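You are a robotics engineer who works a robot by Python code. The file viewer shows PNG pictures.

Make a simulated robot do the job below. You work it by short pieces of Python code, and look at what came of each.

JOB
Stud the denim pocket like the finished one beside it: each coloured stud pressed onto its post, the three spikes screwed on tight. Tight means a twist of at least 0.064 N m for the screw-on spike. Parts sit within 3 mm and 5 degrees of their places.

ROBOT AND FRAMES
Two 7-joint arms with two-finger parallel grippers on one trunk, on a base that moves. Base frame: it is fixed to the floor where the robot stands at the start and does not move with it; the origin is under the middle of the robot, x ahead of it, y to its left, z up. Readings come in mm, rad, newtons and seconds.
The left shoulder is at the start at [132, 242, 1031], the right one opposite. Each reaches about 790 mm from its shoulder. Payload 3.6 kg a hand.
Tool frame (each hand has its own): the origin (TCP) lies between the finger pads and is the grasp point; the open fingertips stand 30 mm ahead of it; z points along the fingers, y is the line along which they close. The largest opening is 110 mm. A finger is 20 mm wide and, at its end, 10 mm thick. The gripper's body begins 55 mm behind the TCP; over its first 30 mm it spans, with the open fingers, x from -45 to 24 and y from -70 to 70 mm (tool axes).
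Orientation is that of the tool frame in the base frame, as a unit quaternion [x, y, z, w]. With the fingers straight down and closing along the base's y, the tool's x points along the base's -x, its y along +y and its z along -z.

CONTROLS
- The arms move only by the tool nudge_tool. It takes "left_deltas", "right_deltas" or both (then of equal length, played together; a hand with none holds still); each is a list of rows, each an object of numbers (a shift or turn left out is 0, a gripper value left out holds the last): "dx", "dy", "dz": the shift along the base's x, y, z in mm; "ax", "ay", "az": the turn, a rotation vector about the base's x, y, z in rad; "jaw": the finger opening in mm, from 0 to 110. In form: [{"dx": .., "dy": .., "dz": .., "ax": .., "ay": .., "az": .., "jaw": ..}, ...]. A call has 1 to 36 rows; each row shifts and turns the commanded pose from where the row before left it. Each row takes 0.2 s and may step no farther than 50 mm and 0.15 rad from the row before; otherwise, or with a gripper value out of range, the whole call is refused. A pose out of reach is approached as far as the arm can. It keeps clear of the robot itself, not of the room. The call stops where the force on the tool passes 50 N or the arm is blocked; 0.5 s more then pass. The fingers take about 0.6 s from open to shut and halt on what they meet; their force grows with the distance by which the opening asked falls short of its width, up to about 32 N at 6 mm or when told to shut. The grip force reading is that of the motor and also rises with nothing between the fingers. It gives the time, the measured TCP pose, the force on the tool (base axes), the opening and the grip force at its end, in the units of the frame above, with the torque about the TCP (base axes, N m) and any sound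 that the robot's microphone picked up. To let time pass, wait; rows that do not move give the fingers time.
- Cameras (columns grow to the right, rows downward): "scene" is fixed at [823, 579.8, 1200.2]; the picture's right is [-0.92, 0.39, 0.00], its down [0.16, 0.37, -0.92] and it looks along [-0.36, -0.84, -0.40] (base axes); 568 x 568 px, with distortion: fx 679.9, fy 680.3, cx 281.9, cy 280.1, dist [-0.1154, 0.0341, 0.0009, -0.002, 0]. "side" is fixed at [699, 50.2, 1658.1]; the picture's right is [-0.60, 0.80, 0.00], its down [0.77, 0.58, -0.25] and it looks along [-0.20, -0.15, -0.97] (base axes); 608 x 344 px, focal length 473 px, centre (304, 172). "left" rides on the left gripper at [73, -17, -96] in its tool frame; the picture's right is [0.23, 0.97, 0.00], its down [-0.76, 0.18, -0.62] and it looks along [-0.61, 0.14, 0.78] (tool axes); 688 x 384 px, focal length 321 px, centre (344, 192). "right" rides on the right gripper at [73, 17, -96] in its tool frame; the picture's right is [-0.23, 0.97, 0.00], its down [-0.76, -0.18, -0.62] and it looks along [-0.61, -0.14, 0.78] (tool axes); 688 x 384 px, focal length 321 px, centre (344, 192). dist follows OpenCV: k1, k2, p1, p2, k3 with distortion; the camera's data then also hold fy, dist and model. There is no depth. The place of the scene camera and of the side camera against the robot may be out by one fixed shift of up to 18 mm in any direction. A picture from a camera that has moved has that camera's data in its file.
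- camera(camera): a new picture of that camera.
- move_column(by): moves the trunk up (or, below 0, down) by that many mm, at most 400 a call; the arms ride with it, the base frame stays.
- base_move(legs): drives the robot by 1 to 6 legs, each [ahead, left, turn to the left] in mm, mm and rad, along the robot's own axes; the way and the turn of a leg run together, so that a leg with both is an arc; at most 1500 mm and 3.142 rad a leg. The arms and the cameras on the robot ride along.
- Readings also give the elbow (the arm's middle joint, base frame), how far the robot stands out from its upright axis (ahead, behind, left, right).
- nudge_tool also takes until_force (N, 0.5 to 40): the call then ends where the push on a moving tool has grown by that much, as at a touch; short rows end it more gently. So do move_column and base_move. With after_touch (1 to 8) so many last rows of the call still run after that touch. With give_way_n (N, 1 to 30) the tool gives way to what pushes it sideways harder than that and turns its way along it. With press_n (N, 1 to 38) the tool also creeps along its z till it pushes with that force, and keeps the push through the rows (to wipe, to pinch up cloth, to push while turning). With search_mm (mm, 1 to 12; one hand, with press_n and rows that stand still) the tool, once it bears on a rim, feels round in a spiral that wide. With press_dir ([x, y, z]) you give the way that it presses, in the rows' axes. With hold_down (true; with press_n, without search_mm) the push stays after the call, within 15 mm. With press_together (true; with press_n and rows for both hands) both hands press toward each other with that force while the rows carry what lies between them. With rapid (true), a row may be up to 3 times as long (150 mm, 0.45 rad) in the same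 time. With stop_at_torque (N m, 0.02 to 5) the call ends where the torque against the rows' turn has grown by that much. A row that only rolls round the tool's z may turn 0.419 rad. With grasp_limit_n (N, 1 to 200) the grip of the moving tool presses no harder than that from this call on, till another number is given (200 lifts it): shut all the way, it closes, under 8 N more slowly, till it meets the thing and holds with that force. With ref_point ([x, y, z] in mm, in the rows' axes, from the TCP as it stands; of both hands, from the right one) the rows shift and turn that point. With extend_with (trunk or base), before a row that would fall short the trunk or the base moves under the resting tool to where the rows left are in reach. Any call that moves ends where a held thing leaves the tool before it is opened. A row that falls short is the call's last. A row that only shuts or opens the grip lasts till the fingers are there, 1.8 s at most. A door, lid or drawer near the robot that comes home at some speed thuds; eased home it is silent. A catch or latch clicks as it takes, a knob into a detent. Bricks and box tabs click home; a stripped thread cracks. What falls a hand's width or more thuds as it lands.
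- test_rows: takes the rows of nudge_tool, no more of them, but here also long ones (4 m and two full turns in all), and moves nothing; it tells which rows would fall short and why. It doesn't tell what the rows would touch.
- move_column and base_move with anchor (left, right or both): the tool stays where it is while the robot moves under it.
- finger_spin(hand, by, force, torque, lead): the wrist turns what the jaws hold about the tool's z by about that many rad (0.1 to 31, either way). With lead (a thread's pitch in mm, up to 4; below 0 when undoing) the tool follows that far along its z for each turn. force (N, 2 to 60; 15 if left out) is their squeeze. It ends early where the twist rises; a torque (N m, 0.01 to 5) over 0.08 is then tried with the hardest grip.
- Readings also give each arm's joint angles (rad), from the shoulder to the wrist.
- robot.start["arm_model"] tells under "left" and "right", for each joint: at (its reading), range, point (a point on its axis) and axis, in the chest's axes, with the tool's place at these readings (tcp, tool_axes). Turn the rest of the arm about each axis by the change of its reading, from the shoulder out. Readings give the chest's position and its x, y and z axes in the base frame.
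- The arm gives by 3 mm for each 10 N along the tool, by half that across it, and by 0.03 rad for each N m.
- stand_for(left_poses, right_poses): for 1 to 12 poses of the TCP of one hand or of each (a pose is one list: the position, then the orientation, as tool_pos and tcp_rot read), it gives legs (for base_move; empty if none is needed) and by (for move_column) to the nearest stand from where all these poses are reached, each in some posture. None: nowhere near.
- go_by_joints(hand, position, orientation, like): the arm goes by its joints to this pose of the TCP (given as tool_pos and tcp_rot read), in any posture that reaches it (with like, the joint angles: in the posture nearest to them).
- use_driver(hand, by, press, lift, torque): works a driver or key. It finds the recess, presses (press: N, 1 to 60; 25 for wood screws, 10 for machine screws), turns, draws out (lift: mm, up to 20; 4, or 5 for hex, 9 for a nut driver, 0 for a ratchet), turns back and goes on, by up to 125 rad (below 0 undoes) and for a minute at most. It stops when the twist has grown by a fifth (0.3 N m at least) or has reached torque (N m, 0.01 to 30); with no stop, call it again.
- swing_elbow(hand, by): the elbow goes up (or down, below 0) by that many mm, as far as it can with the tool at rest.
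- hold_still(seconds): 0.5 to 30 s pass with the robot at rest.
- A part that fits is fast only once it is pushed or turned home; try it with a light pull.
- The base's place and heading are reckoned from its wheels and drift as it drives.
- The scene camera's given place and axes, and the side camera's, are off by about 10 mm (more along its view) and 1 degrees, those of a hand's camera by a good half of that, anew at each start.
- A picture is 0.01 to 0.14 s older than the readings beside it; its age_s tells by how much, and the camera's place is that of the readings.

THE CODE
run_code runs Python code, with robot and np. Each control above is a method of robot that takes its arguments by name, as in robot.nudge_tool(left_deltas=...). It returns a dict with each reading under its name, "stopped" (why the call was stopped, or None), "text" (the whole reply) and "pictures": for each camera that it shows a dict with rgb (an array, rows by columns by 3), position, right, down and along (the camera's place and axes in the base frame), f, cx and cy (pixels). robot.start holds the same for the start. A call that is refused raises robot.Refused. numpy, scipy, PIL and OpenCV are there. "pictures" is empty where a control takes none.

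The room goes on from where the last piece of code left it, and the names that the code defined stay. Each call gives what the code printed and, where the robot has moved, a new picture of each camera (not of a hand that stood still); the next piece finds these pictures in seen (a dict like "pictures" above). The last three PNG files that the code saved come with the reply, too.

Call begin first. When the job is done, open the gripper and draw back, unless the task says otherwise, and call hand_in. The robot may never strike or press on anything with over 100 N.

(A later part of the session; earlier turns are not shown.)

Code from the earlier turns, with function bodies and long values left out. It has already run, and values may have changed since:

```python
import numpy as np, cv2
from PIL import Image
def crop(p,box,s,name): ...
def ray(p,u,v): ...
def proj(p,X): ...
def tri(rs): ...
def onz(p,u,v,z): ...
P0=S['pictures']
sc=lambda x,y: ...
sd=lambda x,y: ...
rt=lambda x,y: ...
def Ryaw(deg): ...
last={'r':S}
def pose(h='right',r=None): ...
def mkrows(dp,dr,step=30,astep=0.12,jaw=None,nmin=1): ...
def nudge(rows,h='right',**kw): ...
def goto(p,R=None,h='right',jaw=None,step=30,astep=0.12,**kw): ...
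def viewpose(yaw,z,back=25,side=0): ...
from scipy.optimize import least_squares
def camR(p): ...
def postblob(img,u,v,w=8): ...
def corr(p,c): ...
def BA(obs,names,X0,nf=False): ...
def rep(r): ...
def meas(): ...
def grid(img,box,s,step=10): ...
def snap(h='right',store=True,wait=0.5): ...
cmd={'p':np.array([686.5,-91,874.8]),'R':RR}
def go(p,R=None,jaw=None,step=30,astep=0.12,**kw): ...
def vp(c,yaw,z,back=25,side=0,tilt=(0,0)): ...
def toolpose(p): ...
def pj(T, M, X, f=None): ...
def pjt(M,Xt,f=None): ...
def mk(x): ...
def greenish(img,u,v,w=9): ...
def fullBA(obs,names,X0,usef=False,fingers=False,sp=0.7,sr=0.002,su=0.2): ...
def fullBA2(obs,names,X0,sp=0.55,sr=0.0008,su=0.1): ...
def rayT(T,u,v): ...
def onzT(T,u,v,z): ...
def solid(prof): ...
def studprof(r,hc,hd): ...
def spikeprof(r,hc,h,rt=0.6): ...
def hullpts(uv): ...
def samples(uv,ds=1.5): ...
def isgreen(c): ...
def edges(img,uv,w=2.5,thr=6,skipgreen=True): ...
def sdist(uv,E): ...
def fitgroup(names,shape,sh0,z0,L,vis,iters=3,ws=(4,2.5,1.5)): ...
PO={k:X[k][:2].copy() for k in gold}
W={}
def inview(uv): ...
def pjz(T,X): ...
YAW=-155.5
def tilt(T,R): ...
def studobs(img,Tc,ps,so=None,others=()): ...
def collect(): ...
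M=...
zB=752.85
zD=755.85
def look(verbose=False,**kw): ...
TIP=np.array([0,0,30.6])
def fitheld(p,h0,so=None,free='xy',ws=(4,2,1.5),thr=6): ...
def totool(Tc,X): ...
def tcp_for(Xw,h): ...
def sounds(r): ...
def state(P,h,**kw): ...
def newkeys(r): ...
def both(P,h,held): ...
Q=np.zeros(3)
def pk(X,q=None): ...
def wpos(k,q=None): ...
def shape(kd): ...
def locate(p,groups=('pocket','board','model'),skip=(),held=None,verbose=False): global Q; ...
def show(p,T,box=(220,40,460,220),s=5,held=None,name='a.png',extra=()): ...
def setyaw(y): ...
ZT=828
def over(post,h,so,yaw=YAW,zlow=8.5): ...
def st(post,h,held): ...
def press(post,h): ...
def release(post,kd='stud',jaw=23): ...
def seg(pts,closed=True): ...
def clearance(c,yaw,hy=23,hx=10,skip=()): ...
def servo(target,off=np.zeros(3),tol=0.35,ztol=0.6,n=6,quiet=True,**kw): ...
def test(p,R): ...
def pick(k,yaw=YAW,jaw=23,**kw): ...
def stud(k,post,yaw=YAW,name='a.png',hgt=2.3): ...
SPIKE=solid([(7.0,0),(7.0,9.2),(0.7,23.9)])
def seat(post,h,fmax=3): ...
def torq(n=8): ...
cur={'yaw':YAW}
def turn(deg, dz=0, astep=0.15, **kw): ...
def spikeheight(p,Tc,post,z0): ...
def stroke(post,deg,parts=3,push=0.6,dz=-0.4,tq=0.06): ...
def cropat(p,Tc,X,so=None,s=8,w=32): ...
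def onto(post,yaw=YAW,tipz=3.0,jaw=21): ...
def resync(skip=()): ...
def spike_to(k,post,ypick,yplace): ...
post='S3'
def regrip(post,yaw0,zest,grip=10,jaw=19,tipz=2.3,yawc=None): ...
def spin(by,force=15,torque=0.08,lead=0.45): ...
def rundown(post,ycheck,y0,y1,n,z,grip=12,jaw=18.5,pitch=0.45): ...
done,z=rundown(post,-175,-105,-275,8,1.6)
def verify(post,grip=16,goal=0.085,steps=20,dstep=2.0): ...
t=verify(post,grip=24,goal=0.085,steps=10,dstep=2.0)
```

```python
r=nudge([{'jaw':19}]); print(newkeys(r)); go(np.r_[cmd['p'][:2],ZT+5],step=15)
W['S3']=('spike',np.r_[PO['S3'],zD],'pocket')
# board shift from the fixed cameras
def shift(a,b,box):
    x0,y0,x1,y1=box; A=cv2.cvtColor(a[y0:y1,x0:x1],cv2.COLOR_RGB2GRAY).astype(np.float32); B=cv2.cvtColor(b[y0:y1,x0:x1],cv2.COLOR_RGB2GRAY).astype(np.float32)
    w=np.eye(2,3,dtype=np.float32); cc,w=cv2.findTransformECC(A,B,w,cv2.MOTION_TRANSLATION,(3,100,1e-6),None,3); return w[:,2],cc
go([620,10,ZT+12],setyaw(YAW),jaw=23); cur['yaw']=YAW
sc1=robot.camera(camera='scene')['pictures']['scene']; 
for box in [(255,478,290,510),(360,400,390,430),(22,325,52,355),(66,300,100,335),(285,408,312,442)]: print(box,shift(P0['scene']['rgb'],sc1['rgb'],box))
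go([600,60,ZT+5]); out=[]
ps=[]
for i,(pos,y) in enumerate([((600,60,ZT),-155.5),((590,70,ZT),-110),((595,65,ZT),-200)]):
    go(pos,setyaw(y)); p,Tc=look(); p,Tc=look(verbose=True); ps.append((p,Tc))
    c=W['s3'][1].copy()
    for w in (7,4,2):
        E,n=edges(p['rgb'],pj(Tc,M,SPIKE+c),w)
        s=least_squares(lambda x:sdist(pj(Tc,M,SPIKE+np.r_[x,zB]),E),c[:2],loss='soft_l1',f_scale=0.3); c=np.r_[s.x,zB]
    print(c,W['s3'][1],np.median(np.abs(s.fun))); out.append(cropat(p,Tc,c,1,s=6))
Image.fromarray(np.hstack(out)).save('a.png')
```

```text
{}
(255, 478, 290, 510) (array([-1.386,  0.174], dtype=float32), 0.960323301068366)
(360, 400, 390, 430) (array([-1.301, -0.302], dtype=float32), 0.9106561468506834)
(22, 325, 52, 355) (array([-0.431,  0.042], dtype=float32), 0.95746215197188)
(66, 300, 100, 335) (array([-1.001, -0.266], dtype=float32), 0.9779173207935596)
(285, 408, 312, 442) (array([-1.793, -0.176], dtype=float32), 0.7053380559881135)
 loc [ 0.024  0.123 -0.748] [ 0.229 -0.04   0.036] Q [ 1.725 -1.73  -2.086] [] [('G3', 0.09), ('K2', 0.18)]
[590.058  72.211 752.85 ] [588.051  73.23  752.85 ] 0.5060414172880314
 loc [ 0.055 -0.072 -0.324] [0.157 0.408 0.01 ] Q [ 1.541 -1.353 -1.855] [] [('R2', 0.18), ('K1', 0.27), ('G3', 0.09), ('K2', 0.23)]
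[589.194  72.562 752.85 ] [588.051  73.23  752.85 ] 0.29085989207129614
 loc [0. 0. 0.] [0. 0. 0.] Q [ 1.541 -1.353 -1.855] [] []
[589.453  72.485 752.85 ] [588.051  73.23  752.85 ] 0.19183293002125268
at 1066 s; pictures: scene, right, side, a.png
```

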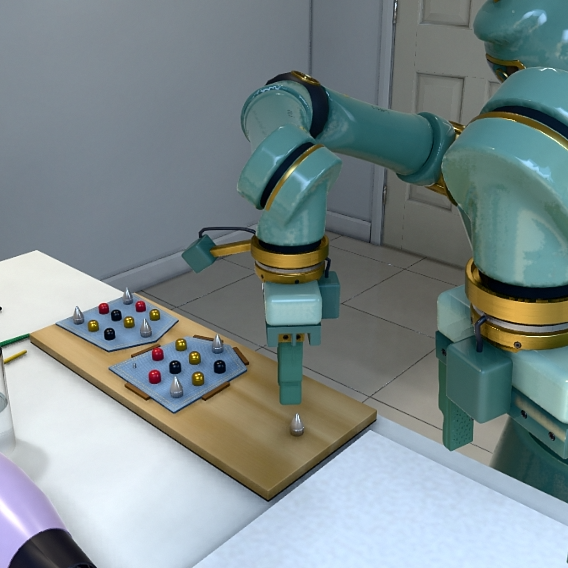

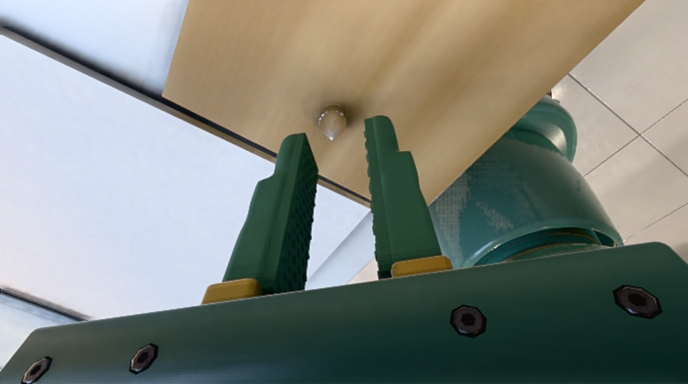

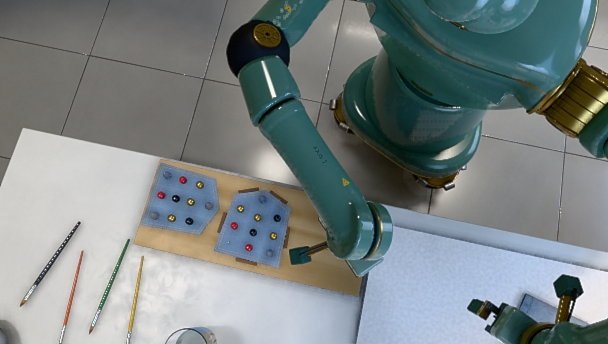

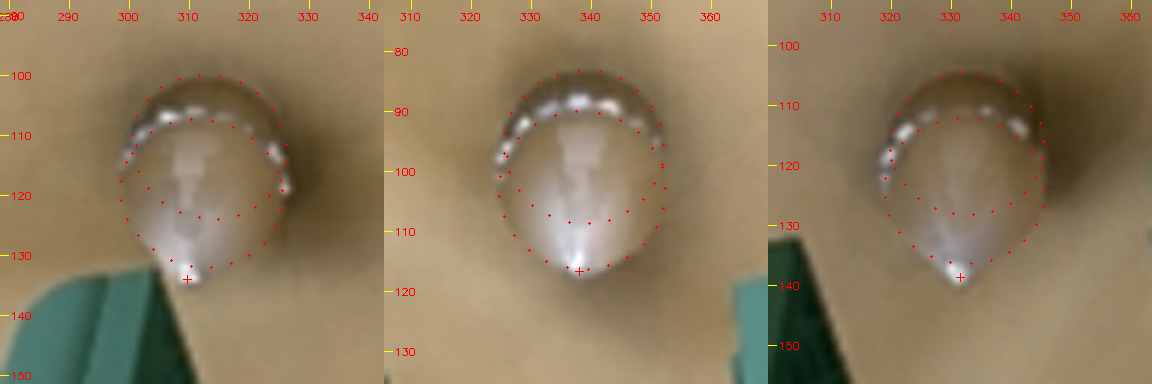

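```python
W['s3']=('spike',np.array([589.5,72.4,zB]),'board')
Wm={k:W.pop(k) for k in list(W) if W[k][2]=='model'}
go([592,70,ZT],setyaw(-130))
post='S1'
h=spike_to('s3','S1',-125,-125)
p,Tc=look(held=SPIKE*[1,1,-1]+h,verbose=True)
```

```text
pick s3 clearance 85.3
   servo [[0.95, 0.13, -1.34], [0.82, 1.33, 0.65], [-0.12, -0.36, 0.25]] n (3, 0) tilt [-7.  1. -3.]
   servo [[-1.02, 0.01, 0.72], [-0.12, 0.67, 0.77]] n (1, 0) tilt [-6. -2. -1.]
   servo [[-1.46, -0.78, 0.3], [-0.16, 1.33, 0.77], [0.88, 0.25, 0.4], [-0.7, -0.3, -0.33]] n (1, 0) tilt [-6. -1. -4.]
   h0 [-0.941  0.504 34.082] gap 12.9 21.5 [0.04, -0.32, -0.08]
   held [-0.35  -0.159 34.082] 44 0.16 12.9
   servo [[-0.7, 3.43, -0.86], [0.03, -0.31, 0.34]] n (5, 0) tilt [-8.  3. -3.]
(array([-0.123,  0.001, 34.082]), 41, np.float64(0.24952857699219066))
 loc [ 0.055  0.068 -1.003] [-0.057 -1.019 -0.006] Q [ 1.68  -1.825 -2.142] [] [('R2', 0.2), ('K1', 0.16), ('G2', 0.16), ('G3', 0.16), ('K2', 0.3)]
at 1087 s; pictures: scene, right, side, a.png
```

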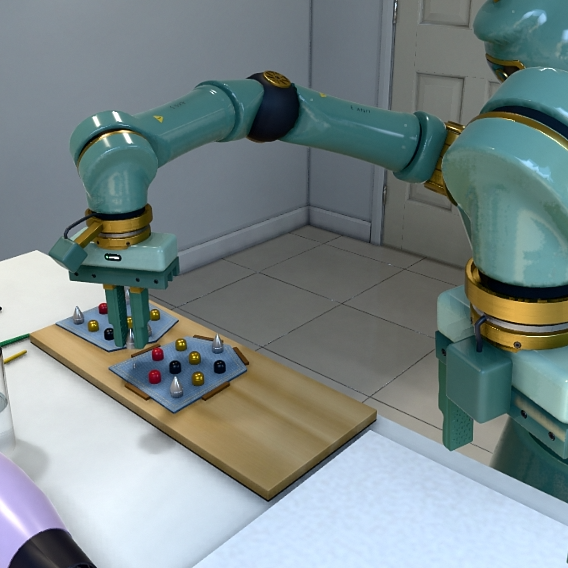

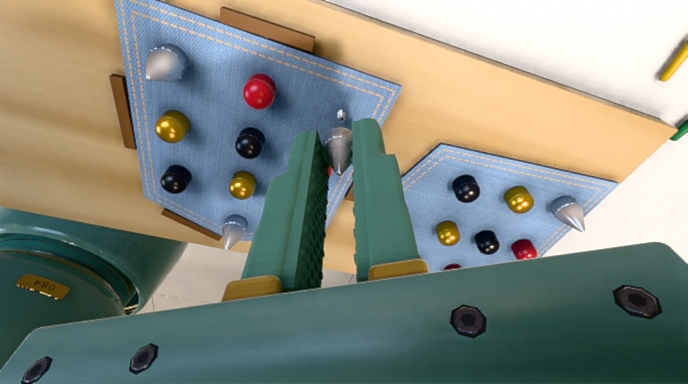

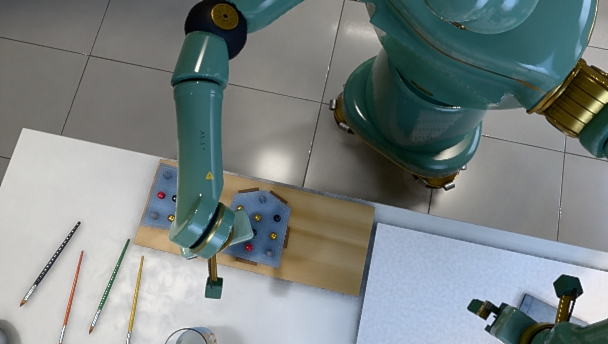

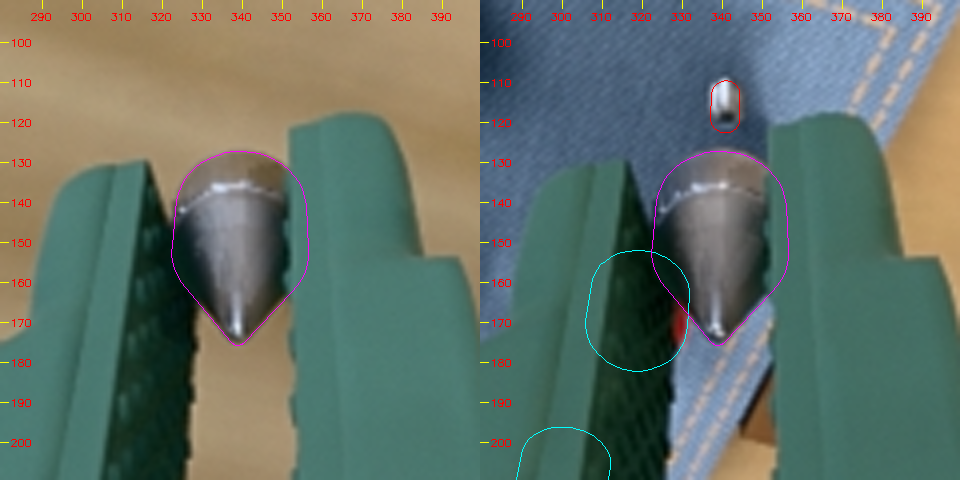

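```python
h=np.array([-0.05,-0.1,33.7]); held=SPIKE*[1,1,-1]+h
go(cmd['p']+[0,0,-19.3])
p,Tc,e=servo(lambda:pk(np.r_[PO[post],zD+9.5]),h,tol=0.4,ztol=0.8,n=6,held=held)
e,f=seat(post,h,fmax=2.5)
if e[2]<4.2:
    r=nudge([{'jaw':0}],grasp_limit_n=12)
    stroke(post,120,parts=3,push=0,dz=-0.2)
```

```text
servo [[0.76, -0.88, 0.19], [-0.56, 0.31, 0.14], [-0.36, -0.2, 0.01], [-0.38, -0.19, -0.0], [-0.37, -0.16, 0.01], [-0.4, -0.19, -0.01], [-0.4, -0.2, -0.01]] n (5, 0) tilt [-8.  2. -2.]
    798.1 [0.396 0.176 9.514] [-0.23 -0.11 -0.31] []
    797.1 [-0.868 -0.021  7.927] [ 0.09 -0.33 -0.12] []
    796.1 [-0.053  0.137  7.065] [-0.2  -0.2  -0.29] []
    795.1 [-0.742 -0.392  5.938] [0.11 0.24 0.25] []
    794.1 [ 0.04  -0.184  5.11 ] [ 0.03 -0.23 -0.12] []
    793.1 [ 0.3   -0.133  3.594] [-0.32 -0.21 -0.13] []
    792.1 [ 0.049 -0.336  3.003] [ 0.29 -0.17  0.64] []
    791.1 [ 0.057 -0.333  3.009] [ 0.93 -1.08  1.87] []
    790.1 [-0.056 -0.368  2.709] [2.54 0.23 4.72] []
      -165 F [-1.325 -0.975  3.375] Tz 0.022
      -205 F [0.6  0.65 4.2 ] Tz 0.012
      -245 F [ 0.65  -1.725  4.5  ] Tz 0.008
at 1110 s; pictures: scene, right, side
```

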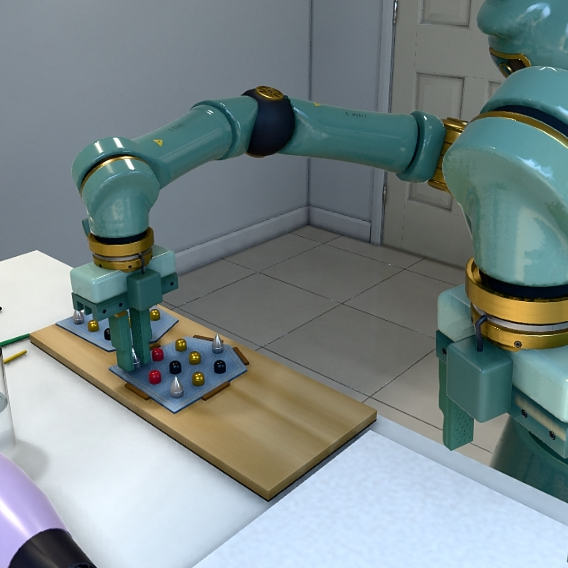

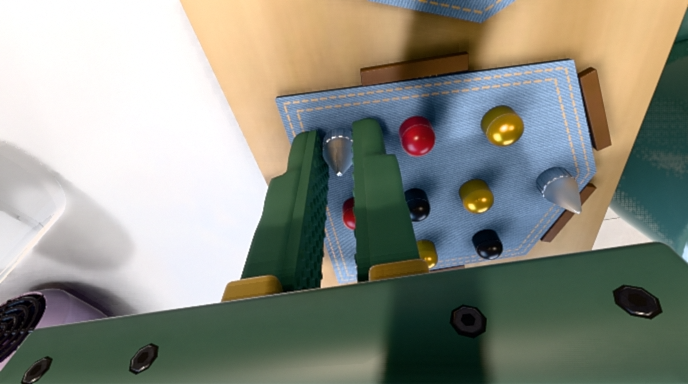

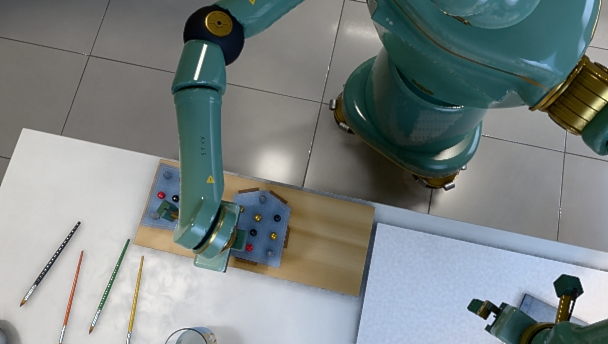

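```python
go(cmd['p']+[0,0,1.0])
done,z=rundown(post,-125,-95,-260,7,2.9,pitch=0.55)
Image.fromarray(last['topen']).save('a.png'); print(done,z)
```

```text
servo [[-0.4, -0.69, 0.69], [-0.77, 0.17, -0.5], [-0.1, 0.66, 0.5]] n (5, 0) tilt [-9.  0. -0.]
0 height 2.74 [([3.1, 1.6, 1.9], np.float64(0.027)), ([0.9, -2.0, 0.3], np.float64(-0.007)), ([2.3, -0.1, 0.3], np.float64(0.013))]
   servo [[0.18, -0.1, 0.19]] n (5, 0) tilt [-8.  5. -7.]
1 height 2.51 [([0.6, -1.7, 0.7], np.float64(-0.0)), ([2.0, 0.9, 2.1], np.float64(-0.003)), ([2.5, 0.4, 0.2], np.float64(0.027))]
   servo [[-0.1, 0.54, 0.9], [0.05, 0.07, -0.44]] n (5, 0) tilt [-9. -1. -3.]
2 height 2.14 [([1.0, -0.1, 0.4], np.float64(-0.013)), ([1.3, -0.9, -0.1], np.float64(-0.013)), ([1.2, -1.8, -0.1], np.float64(-0.02))]
   servo [[0.08, 0.35, -0.08]] n (5, 0) tilt [ -6.   1. -10.]
3 height 2.16 [([1.7, -2.2, 3.2], np.float64(-0.017)), ([0.4, -0.6, 0.5], np.float64(0.02)), ([0.5, -1.0, -0.1], np.float64(0.013))]
   servo [[0.76, 0.15, 0.53], [0.12, -0.02, -0.53]] n (5, 0) tilt [-10.  -2. -12.]
4 height 1.69 [([1.1, -1.4, -0.1], np.float64(-0.027)), ([1.0, -1.9, -0.2], np.float64(0.02)), ([-0.3, -0.1, -0.0], np.float64(-0.017))]
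   servo [[0.4, 0.6, -0.78], [-0.19, 0.44, 0.3]] n (5, 0) tilt [ -3.  -4. -10.]
5 height 1.86 [([-2.2, -0.7, 1.6], np.float64(0.043)), ([0.2, -0.2, 2.2], np.float64(-0.01)), ([-0.4, 1.9, 2.2], np.float64(-0.027))]
   servo [[0.46, -0.31, 1.1], [-0.42, -0.44, -0.29], [-0.69, 0.41, 0.67]] n (5, 0) tilt [ -6.   4. -12.]
6 height 1.65 [([1.2, -1.7, 2.2], np.float64(-0.01)), ([0.7, 0.2, -0.2], np.float64(0.003)), ([0.7, -0.1, -0.6], np.float64(-0.02))]
False 1.1354166666666665
at 1236 s; pictures: scene, right, side, a.png
```

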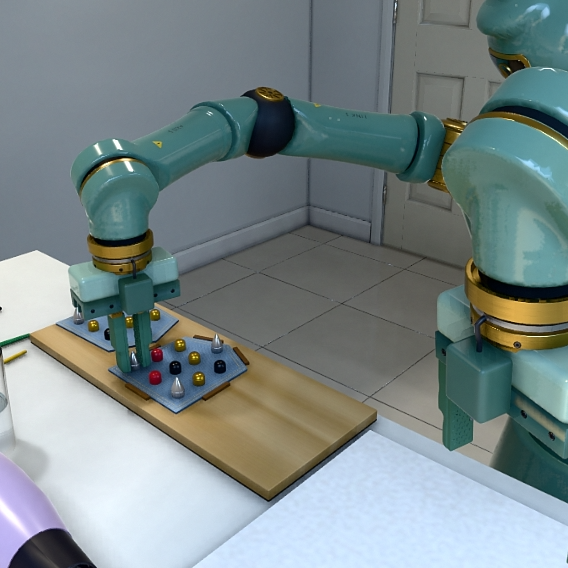

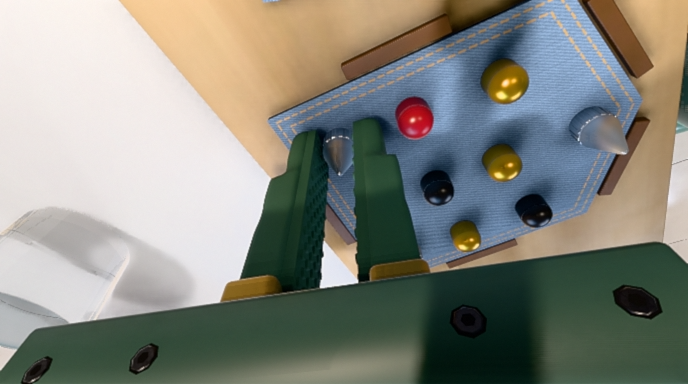

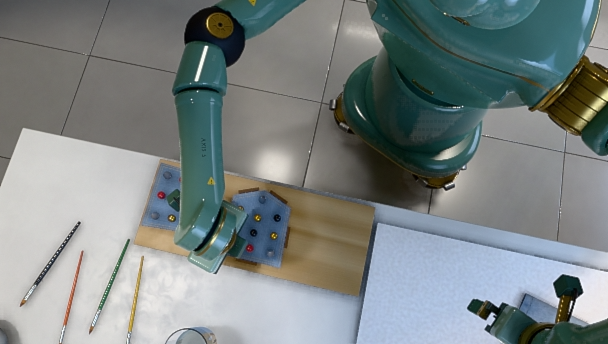

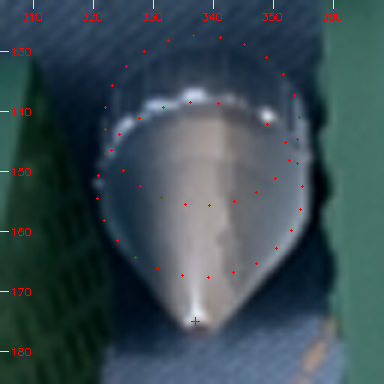

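```python
print(Q*[1,1,57.3])
done,z=rundown(post,-125,-95,-260,8,1.2,pitch=0.5)
Image.fromarray(last['topen']).save('a.png'); print(done,z,Q*[1,1,57.3])
```

```text
[ 1.17  -1.689 -0.672]
   servo [[-0.5, 1.74, -0.47], [0.34, 0.33, -0.14]] n (5, 0) tilt [ -8.  -1. -16.]
0 height 0.82 [([0.8, 0.1, -0.3], np.float64(-0.01)), ([1.2, -1.2, 2.8], np.float64(-0.01)), ([1.2, -1.6, 2.5], np.float64(0.017))]
   servo [[0.16, -0.18, 0.93], [-0.67, 0.15, 0.34], [0.16, -0.07, 0.0]] n (5, 0) tilt [ -4.   3. -22.]
STOPPED: stopped in row 3 (right hand): the torque grew by the amount asked; the commanded pose is now the measured one
1 height 0.68 [([0.3, -0.0, 0.5], np.float64(0.02))]
True 0.9708333333333333 [-0.057 -0.476 -0.325]
at 1266 s; pictures: scene, right, side, a.png
```

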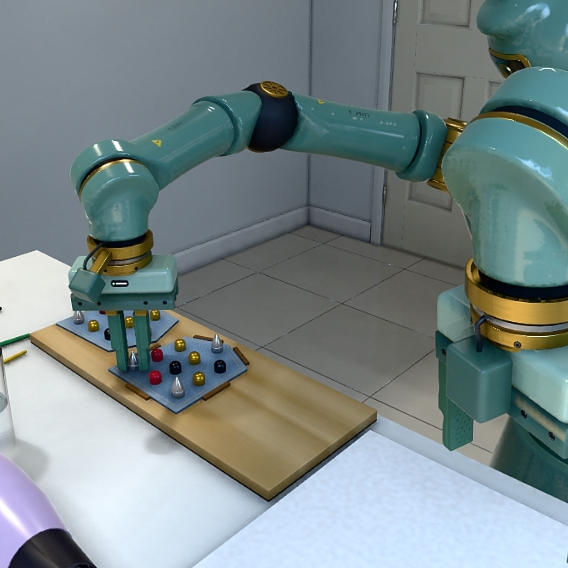

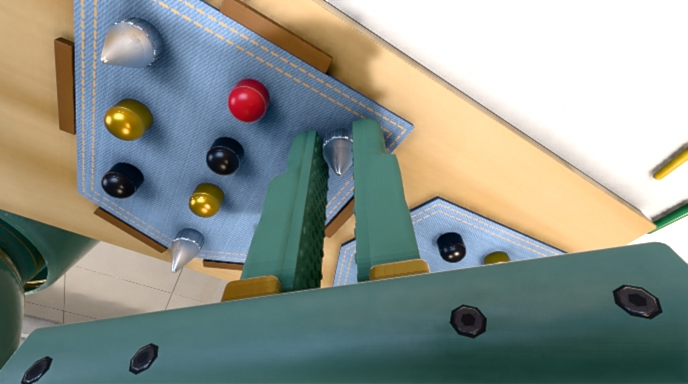

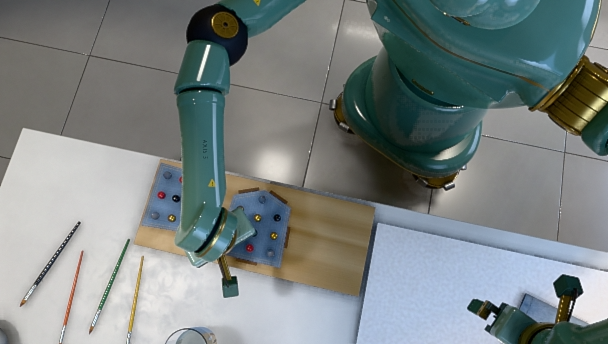

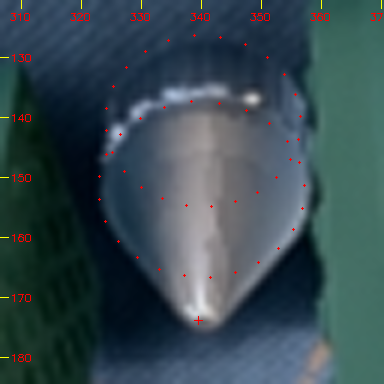

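```python
nudge([{'jaw':18.5}]); p,Tc=resync(skip=(post,))
servo(lambda:pk(np.r_[PO[post],zD+2.6]),TIP,tol=0.4,ztol=0.6,n=4,skip=(post,))
t=verify(post,grip=16,goal=0.06,steps=10,dstep=5.0); print(cur['yaw'])
```

```text
resync [ 715.383 -107.532  789.273] -111.7 [-10.   5.  -0.] Q [ 0.704 -0.216 -0.574]
   servo [[0.3, -0.13, -0.2]] n (5, 0) tilt [-10.   5.  -0.]
  grip 13.2 13.8 [-0.029 -0.014  0.02 ] [ 0.7   -0.825  0.163]
   0 Tz 0.042 F [ 0.8 -0.6  0. ] Q [ 0.61 -0.93 -0.83]
   1 Tz 0.050 F [ 1.  -1.3 -0. ] Q [ 0.7  -1.03 -1.3 ]
   2 Tz 0.044 F [ 1.7 -1.5  0.1] Q [ 0.9 -0.9 -1.4]
   3 Tz 0.027 F [ 1.5 -1.2  0.2] Q [ 0.15 -1.62 -1.38]
   4 Tz 0.036 F [ 1.3 -1.5 -0. ] Q [ 0.29 -1.14 -1.48]
   5 Tz 0.008 F [ 1.7 -0.5  0.1] Q [ 0.49 -0.6  -1.4 ]
   6 Tz 0.047 F [ 1.8 -1.6  0.1] Q [-0.42 -1.58 -1.43]
   7 Tz 0.060 F [ 2. -2.  0.] Q [-0.11 -1.15 -1.4 ]
   8 Tz 0.063 F [ 3.5 -3.2  0.2] Q [-0.34 -0.68 -0.97]
-156.6937614949628
at 1311 s; pictures: scene, right, side
```

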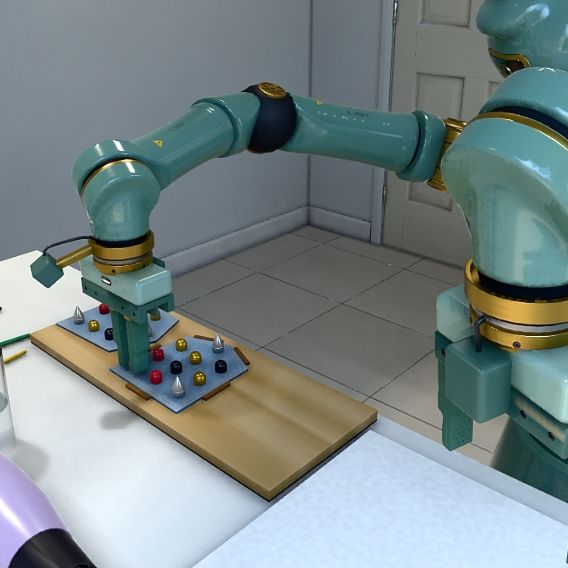

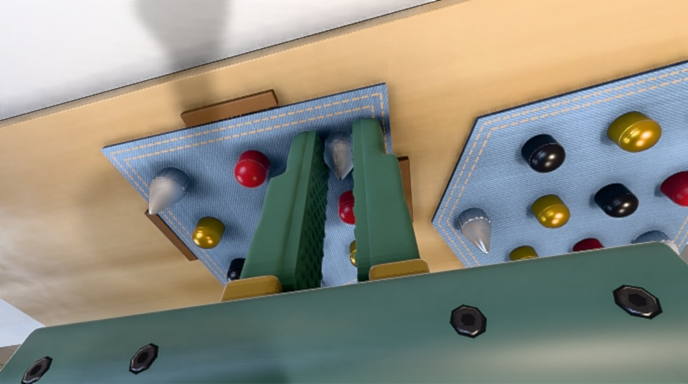

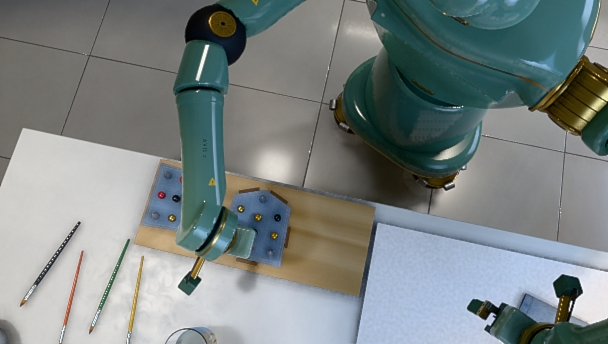

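```python
nudge([{'jaw':18.5}]); turn(cur['yaw']+120,astep=0.25)
servo(lambda:pk(np.r_[PO[post],zD+2.4]),TIP,tol=0.4,ztol=0.6,n=5,skip=(post,))
t=verify(post,grip=26,goal=0.088,steps=16,dstep=3.0); print(cur['yaw'])
```

```text
servo [[-1.84, 0.77, -0.45], [0.18, -0.59, -0.44], [0.48, 0.59, 0.29], [-0.12, 0.45, 0.39], [0.17, -0.05, -0.74], [-0.6, -0.22, 0.12]] n (5, 0) tilt [-4.  5. -1.]
  grip 13.0 21.4 [-0.026 -0.036  0.031] [ 0.95  -1.25   0.413]
   0 Tz 0.086 F [ 2.3 -2.7  0.1] Q [-0.16 -0.16 -1.03]
   1 Tz 0.086 F [ 2.6 -2.5 -0.1] Q [-0.25 -0.11 -1.04]
   2 Tz 0.088 F [ 2.5 -2.1 -0.1] Q [ 0.2  -0.09 -1.03]
-129.0
at 1341 s; pictures: scene, right, side
```

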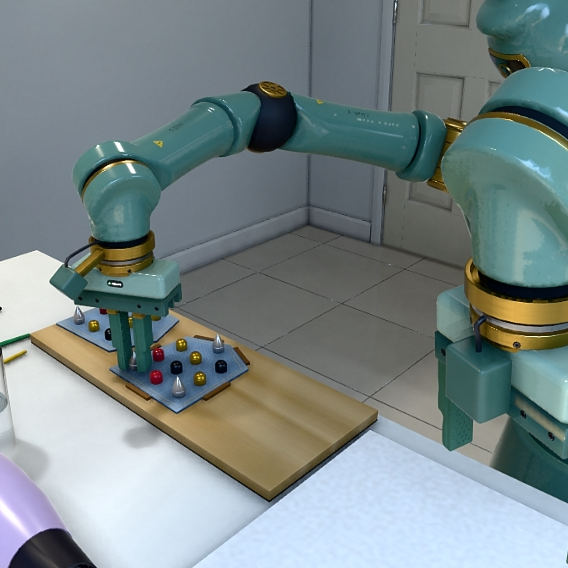

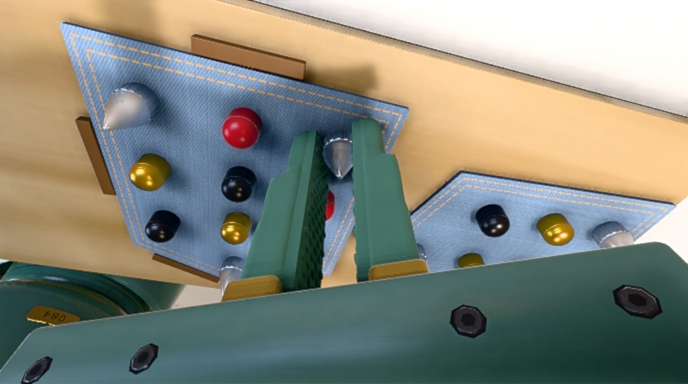

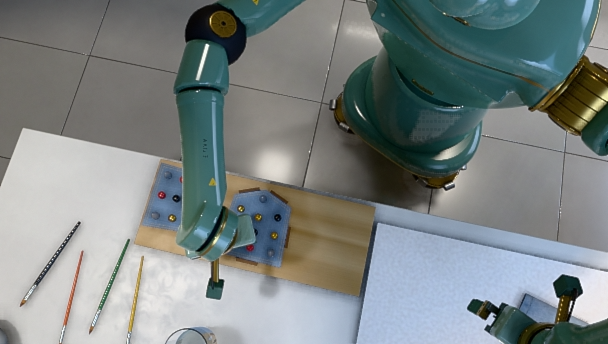

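```python
r=nudge([{'jaw':19}]); print(newkeys(r)); go(np.r_[cmd['p'][:2],ZT+3],step=15)
W['S1']=('spike',np.r_[PO['S1'],zD],'pocket')
post='S2'
p,Tc,e=onto('S2',-150,tipz=2.5)
Image.fromarray(cropat(p,Tc,pk(np.r_[PO[post],zD]),1,s=6)).save('a.png')
t=verify(post,grip=26,goal=0.083,steps=10,dstep=1.5); print(cur['yaw'])
```

```text
{}
   servo [[0.49, 1.82, -0.68], [-0.11, -0.52, 0.06]] n (3, 0) tilt [-2.  3.  1.]
   servo [[-0.68, -0.7, 0.44], [-0.09, -0.17, 0.14]] n (3, 0) tilt [-2.  4. -1.]
   servo [[0.51, -1.11, -0.32], [-0.04, 0.23, 0.77], [-0.05, 0.18, 0.68], [-0.71, 0.11, -0.59], [-0.03, 0.56, 0.25], [0.47, -0.32, -0.11]] n (3, 0) tilt [-3.  2.  2.]
  grip 13.2 23.9 [-0.028 -0.021 -0.026] [ 0.763 -1.85  -0.013]
   0 Tz 0.046 F [ 0.7  0.  -0.2] Q [-0.42  0.04 -2.04]
   1 Tz 0.071 F [2.  1.2 0. ] Q [ 0.27 -0.28 -2.11]
   2 Tz 0.063 F [ 2.6  1.4 -0. ] Q [ 0.22 -0.69 -2.05]
   3 Tz 0.010 F [ 0.6 -0.5  0.2] Q [ 0.33 -0.38 -2.3 ]
   4 Tz 0.066 F [-2.3  0.3  0. ] Q [-0.06  0.51 -2.24]
   5 Tz 0.058 F [-2.1 -0.5  0. ] Q [ 1.    0.06 -2.12]
   6 Tz 0.034 F [-1.6 -0.4  1. ] Q [ 0.61 -0.25 -2.11]
   7 Tz -0.011 F [-1.5  0.3  2.1] Q [ 0.69 -0.11 -1.77]
   8 Tz 0.023 F [-0.1  0.2 -0.2] Q [ 0.89  0.08 -2.03]
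   9 Tz 0.058 F [ 1.   1.3 -0.1] Q [ 0.5  -0.18 -2.1 ]
-165.0
at 1398 s; pictures: scene, right, side, a.png
```

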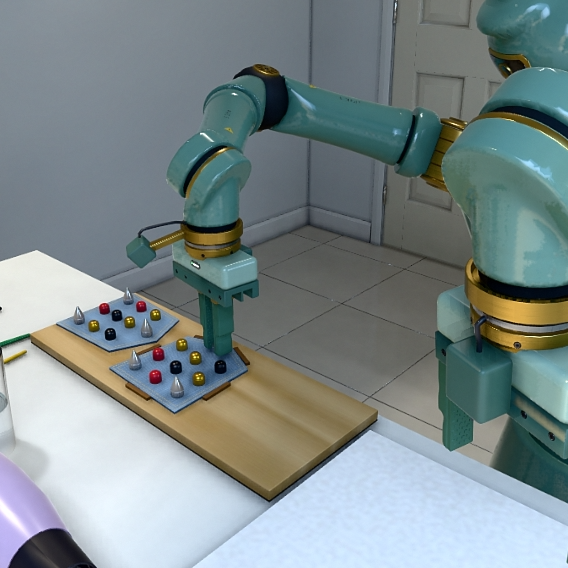

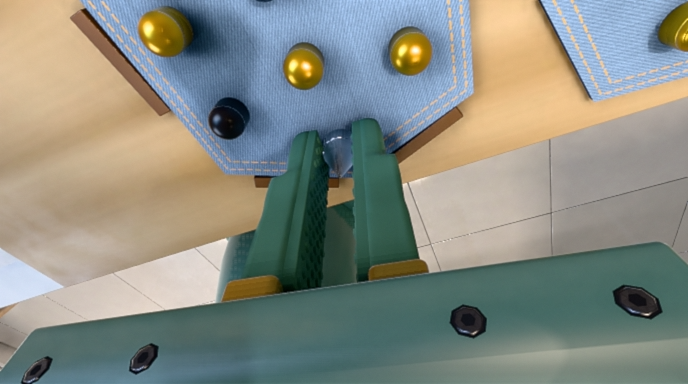

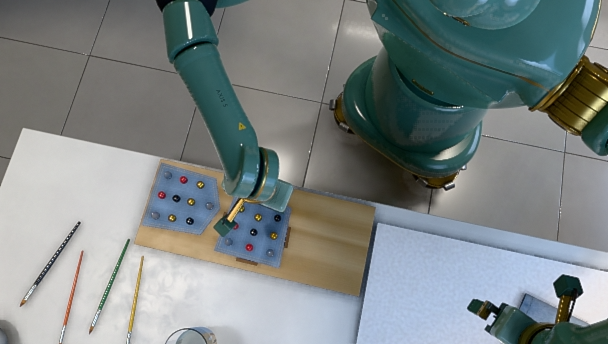

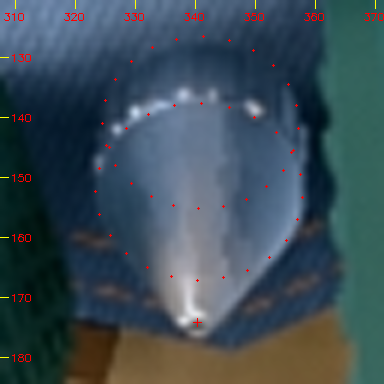

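```python
hits=0
for i in range(24):
    r=turn(1.0); t,f=torq(8)
    if t[2]>0.078: t=(t*8+torq(14)[0]*14)/22
    print(i,'Tz %.3f'%t[2],f.round(1),newkeys(r))
    if t[2]>0.082: hits+=1
    if hits>=2 or t[2]>0.095: break
p,Tc=look(skip=(post,)); print(cur['yaw'],Q*[1,1,57.3])
```

```text
0 Tz 0.073 [-1.1  1.9  0.3] {}
1 Tz 0.026 [ 0.7  0.1 -0.2] {}
2 Tz 0.031 [ 0.6 -0.4 -0. ] {}
3 Tz 0.048 [-1.1  1.7 -0.1] {}
4 Tz 0.055 [ 0.8 -0.4 -0.3] {}
5 Tz 0.113 [-0.9  1.4 -0.1] {}
-171.0 [ 1.164 -0.469 -2.014]
at 1425 s; pictures: scene, right, side
```

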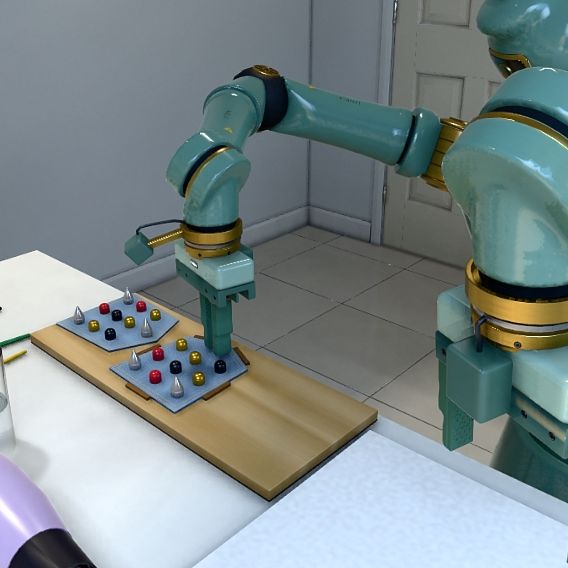

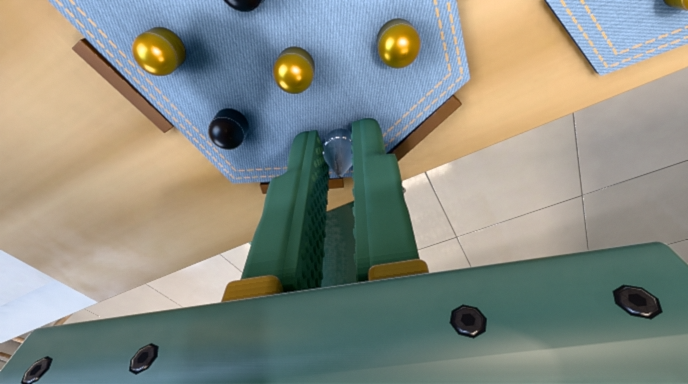

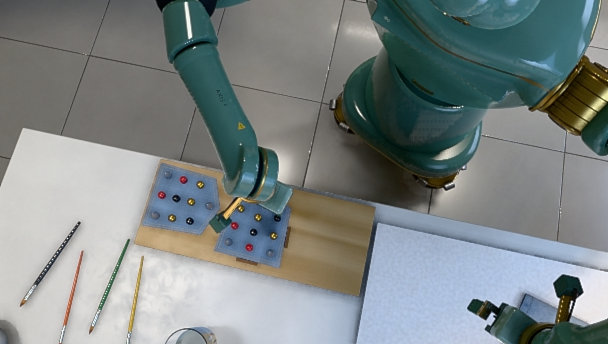

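```python
r=nudge([{'jaw':21}]); print(newkeys(r)); go(np.r_[cmd['p'][:2],ZT+10],step=15); nudge([{'jaw':110}])
vs=[]
for pos,y in [((690,-80,850),-155.5),((655,-45,850),-70),((645,-120,850),-250),((690,-150,885),-120)]:
    go(pos,setyaw(y)); cur['yaw']=y; p,Tc=look(); p,Tc=look(verbose=True); vs.append((p,Tc,Q.copy()))
Image.fromarray(np.vstack([np.hstack([cropat(p,Tc,pk(np.r_[PO[k],zD],q),1,s=6,w=26) for p,Tc,q in vs]) for k in ('S1','S2','S3')])).save('a.png')
Image.fromarray(grid(vs[3][0]['rgb'],(100,0,600,280),3,50)).save('b.png')
```

```text
{}
 loc [0.211 0.097 0.534] [ 0.142 -0.303 -0.003] Q [ 0.089 -0.882 -1.926] [] [('R1', 0.24), ('G1', 0.11), ('R2', 0.18), ('K1', 0.23), ('G2', 0.17), ('G3', 0.22), ('K2', 0.29)]
 loc [ 0.007  0.045 -0.404] [ 0.345 -0.076  0.009] Q [ 0.08  -1.064 -2.098] [] [('R1', 0.25), ('G1', 0.11), ('R2', 0.26), ('K1', 0.25), ('G2', 0.13), ('G3', 0.11), ('K2', 0.18)]
 loc [-0.221  0.004 -0.084] [-0.034  0.418  0.007] Q [ 1.12  -1.168 -2.048] [] [('R1', 0.28), ('G1', 0.11), ('R2', 0.32), ('K1', 0.23), ('G2', 0.08), ('G3', 0.13), ('K2', 0.3)]
 loc [-0.047  0.046 -0.1  ] [0.077 0.327 0.01 ] Q [ 1.307 -1.362 -1.967] [] [('R1', 0.26), ('G1', 0.15), ('R2', 0.28), ('K1', 0.23), ('G2', 0.09), ('G3', 0.14), ('K2', 0.31)]
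at 1439 s; pictures: scene, right, side, a.png, b.png
```

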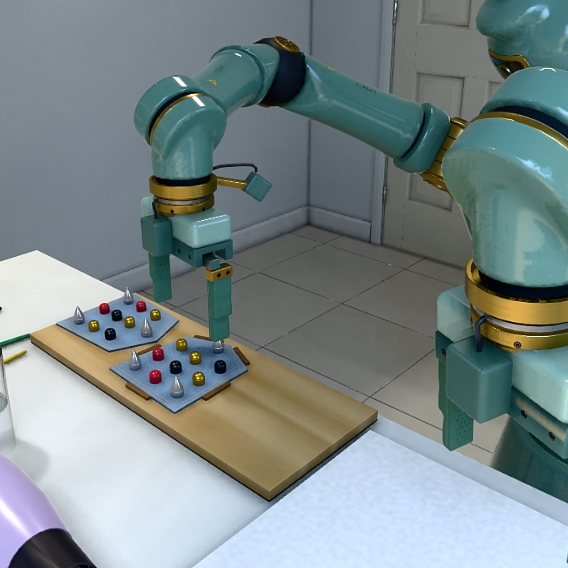

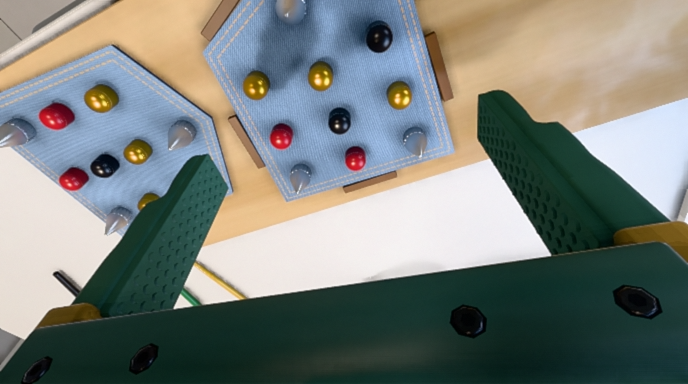

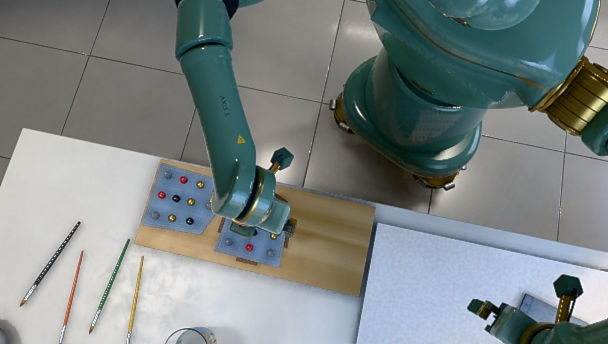

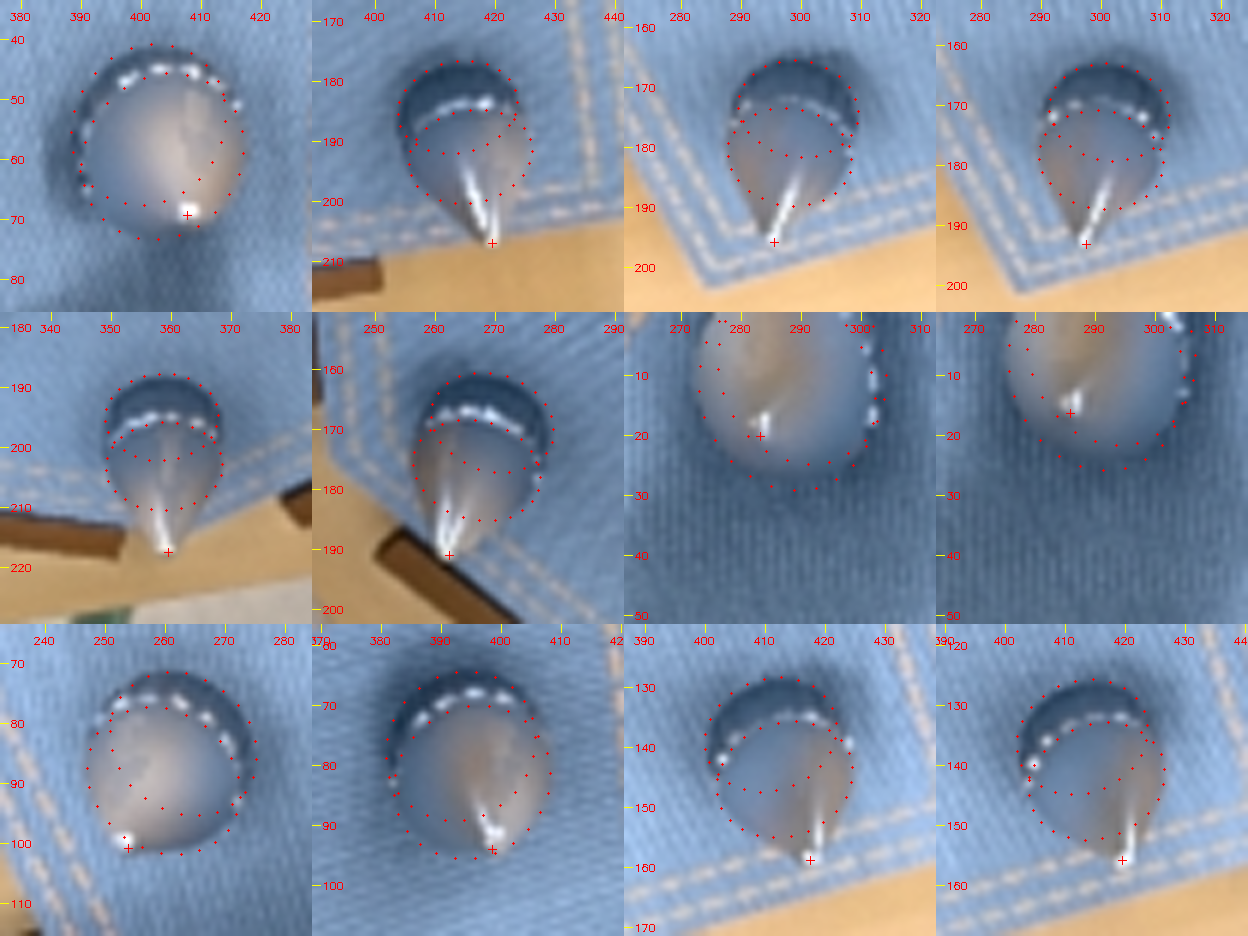

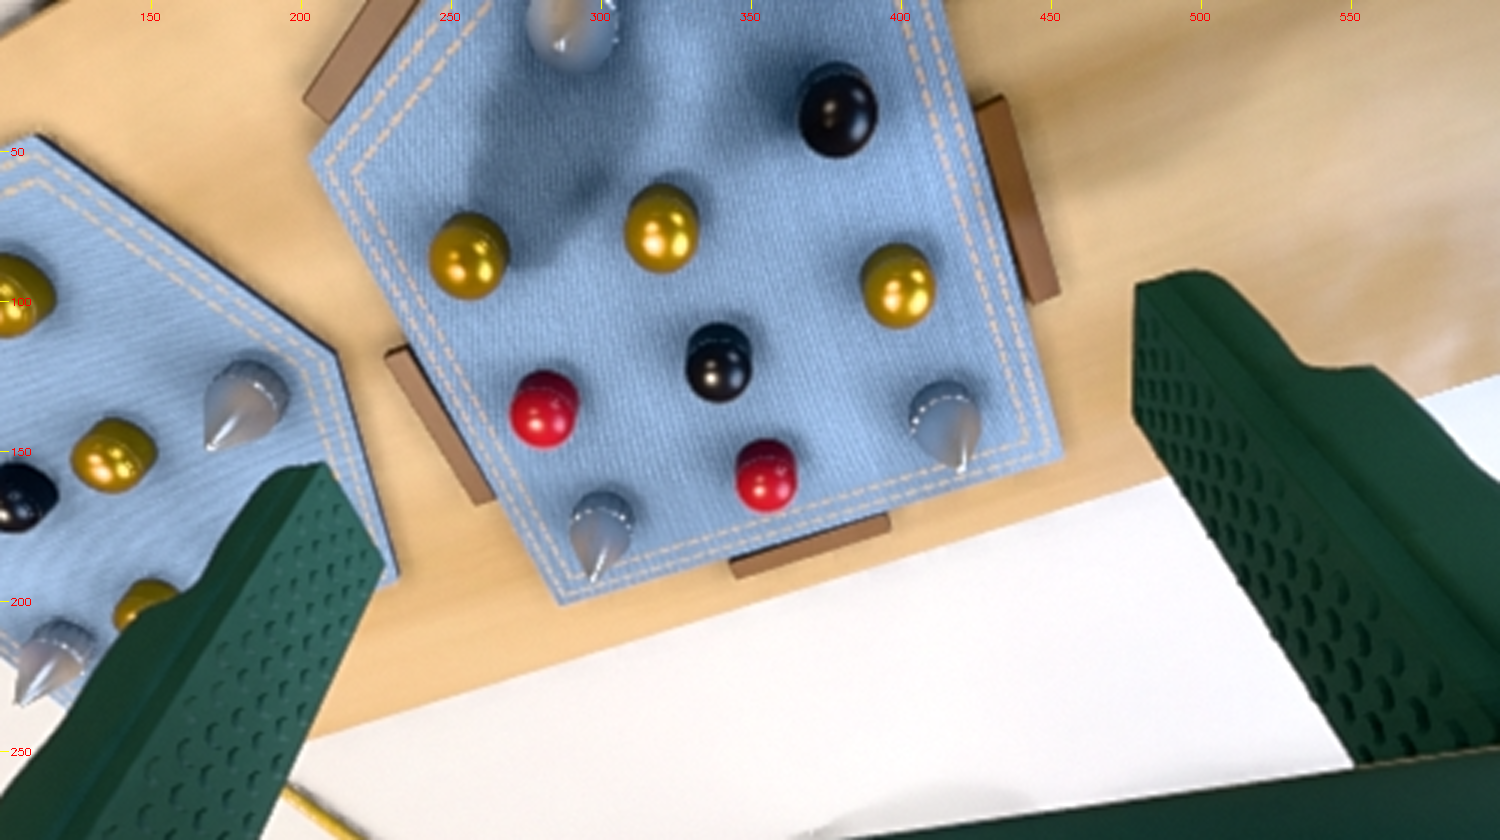

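```python
r=robot.hold_still(seconds=0.5); last['r']=r; print(r['right_tool_pos'],r['right_tcp_rot'],r['right_joint angles'],r['right_mean force'])
rows=[{'dz':25,'az':-0.14}]*4+[{'dx':-25,'dy':-20,'dz':10,'az':-0.1}]*4
tr=robot.test_rows(right_deltas=rows)['text']; print(tr)
if 'every row' in tr:
    r=nudge(rows); r=robot.hold_still(seconds=1.0); print(r['text'])
s_=robot.camera(camera='scene')['pictures']['scene']; crop(s_,(20,270,400,510),3.5,'a.png')
s2_=robot.camera(camera='side')['pictures']['side']; crop(s2_,(120,140,400,310),4.5,'b.png')
```

```text
[650.7, -83.7, 852.8] [-0.133, 0.991, 0.001, 0.006] [2.512, 0.278, -1.946, 1.328, -1.623, 1.765, -3.016] [-0.37, -0.03, 0.05]
every row is in reach
time_s: 1442.6
left_tool_pos: [563.2, 339.2, 908.1]
left_tcp_rot: [-0.007, 0.998, -0.001, -0.063]
left_wrist_force: [0.1, 0.6, 0.2]
left_mean force: [0.06, 0.18, 0.08]
left_torque: [-0.02, -0.04, 0.01]
left_finger_gap: 110.0
left_finger_force: 0.1
left_joint angles: [2.854, 0.927, -2.169, 1.644, 2.857, -2.159, 1.363]
left_elbow: [333.0, 477.9, 1063.9]
right_tool_pos: [551.3, -165.2, 992.5]
right_tcp_rot: [0.339, 0.941, -0.004, 0.009]
right_wrist_force: [-0.4, -0.9, 0.0]
right_mean force: [0.11, -0.05, 0.18]
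right_torque: [-0.01, 0.02, 0.0]
right_finger_gap: 110.1
right_finger_force: 0.1
right_joint angles: [2.789, 0.585, -1.775, 1.621, -1.738, 2.206, -2.197]
right_elbow: [383.8, -391.6, 1111.0]
trunk travel left (down, up): [-50.0, 713.0]
robot x, y, heading: [4.1, 0.2, 0.003]
stands out: [641.0, 270.0, 553.0, 461.0]
chest position: [162.5, -0.7, 935.9]
chest axes: [[0.8933, 0.0, -0.4496], [0.0, 1.0, -0.0001], [0.4496, 0.0001, 0.8933]]
at 1443 s; pictures: scene, right, side, a.png, b.png
```

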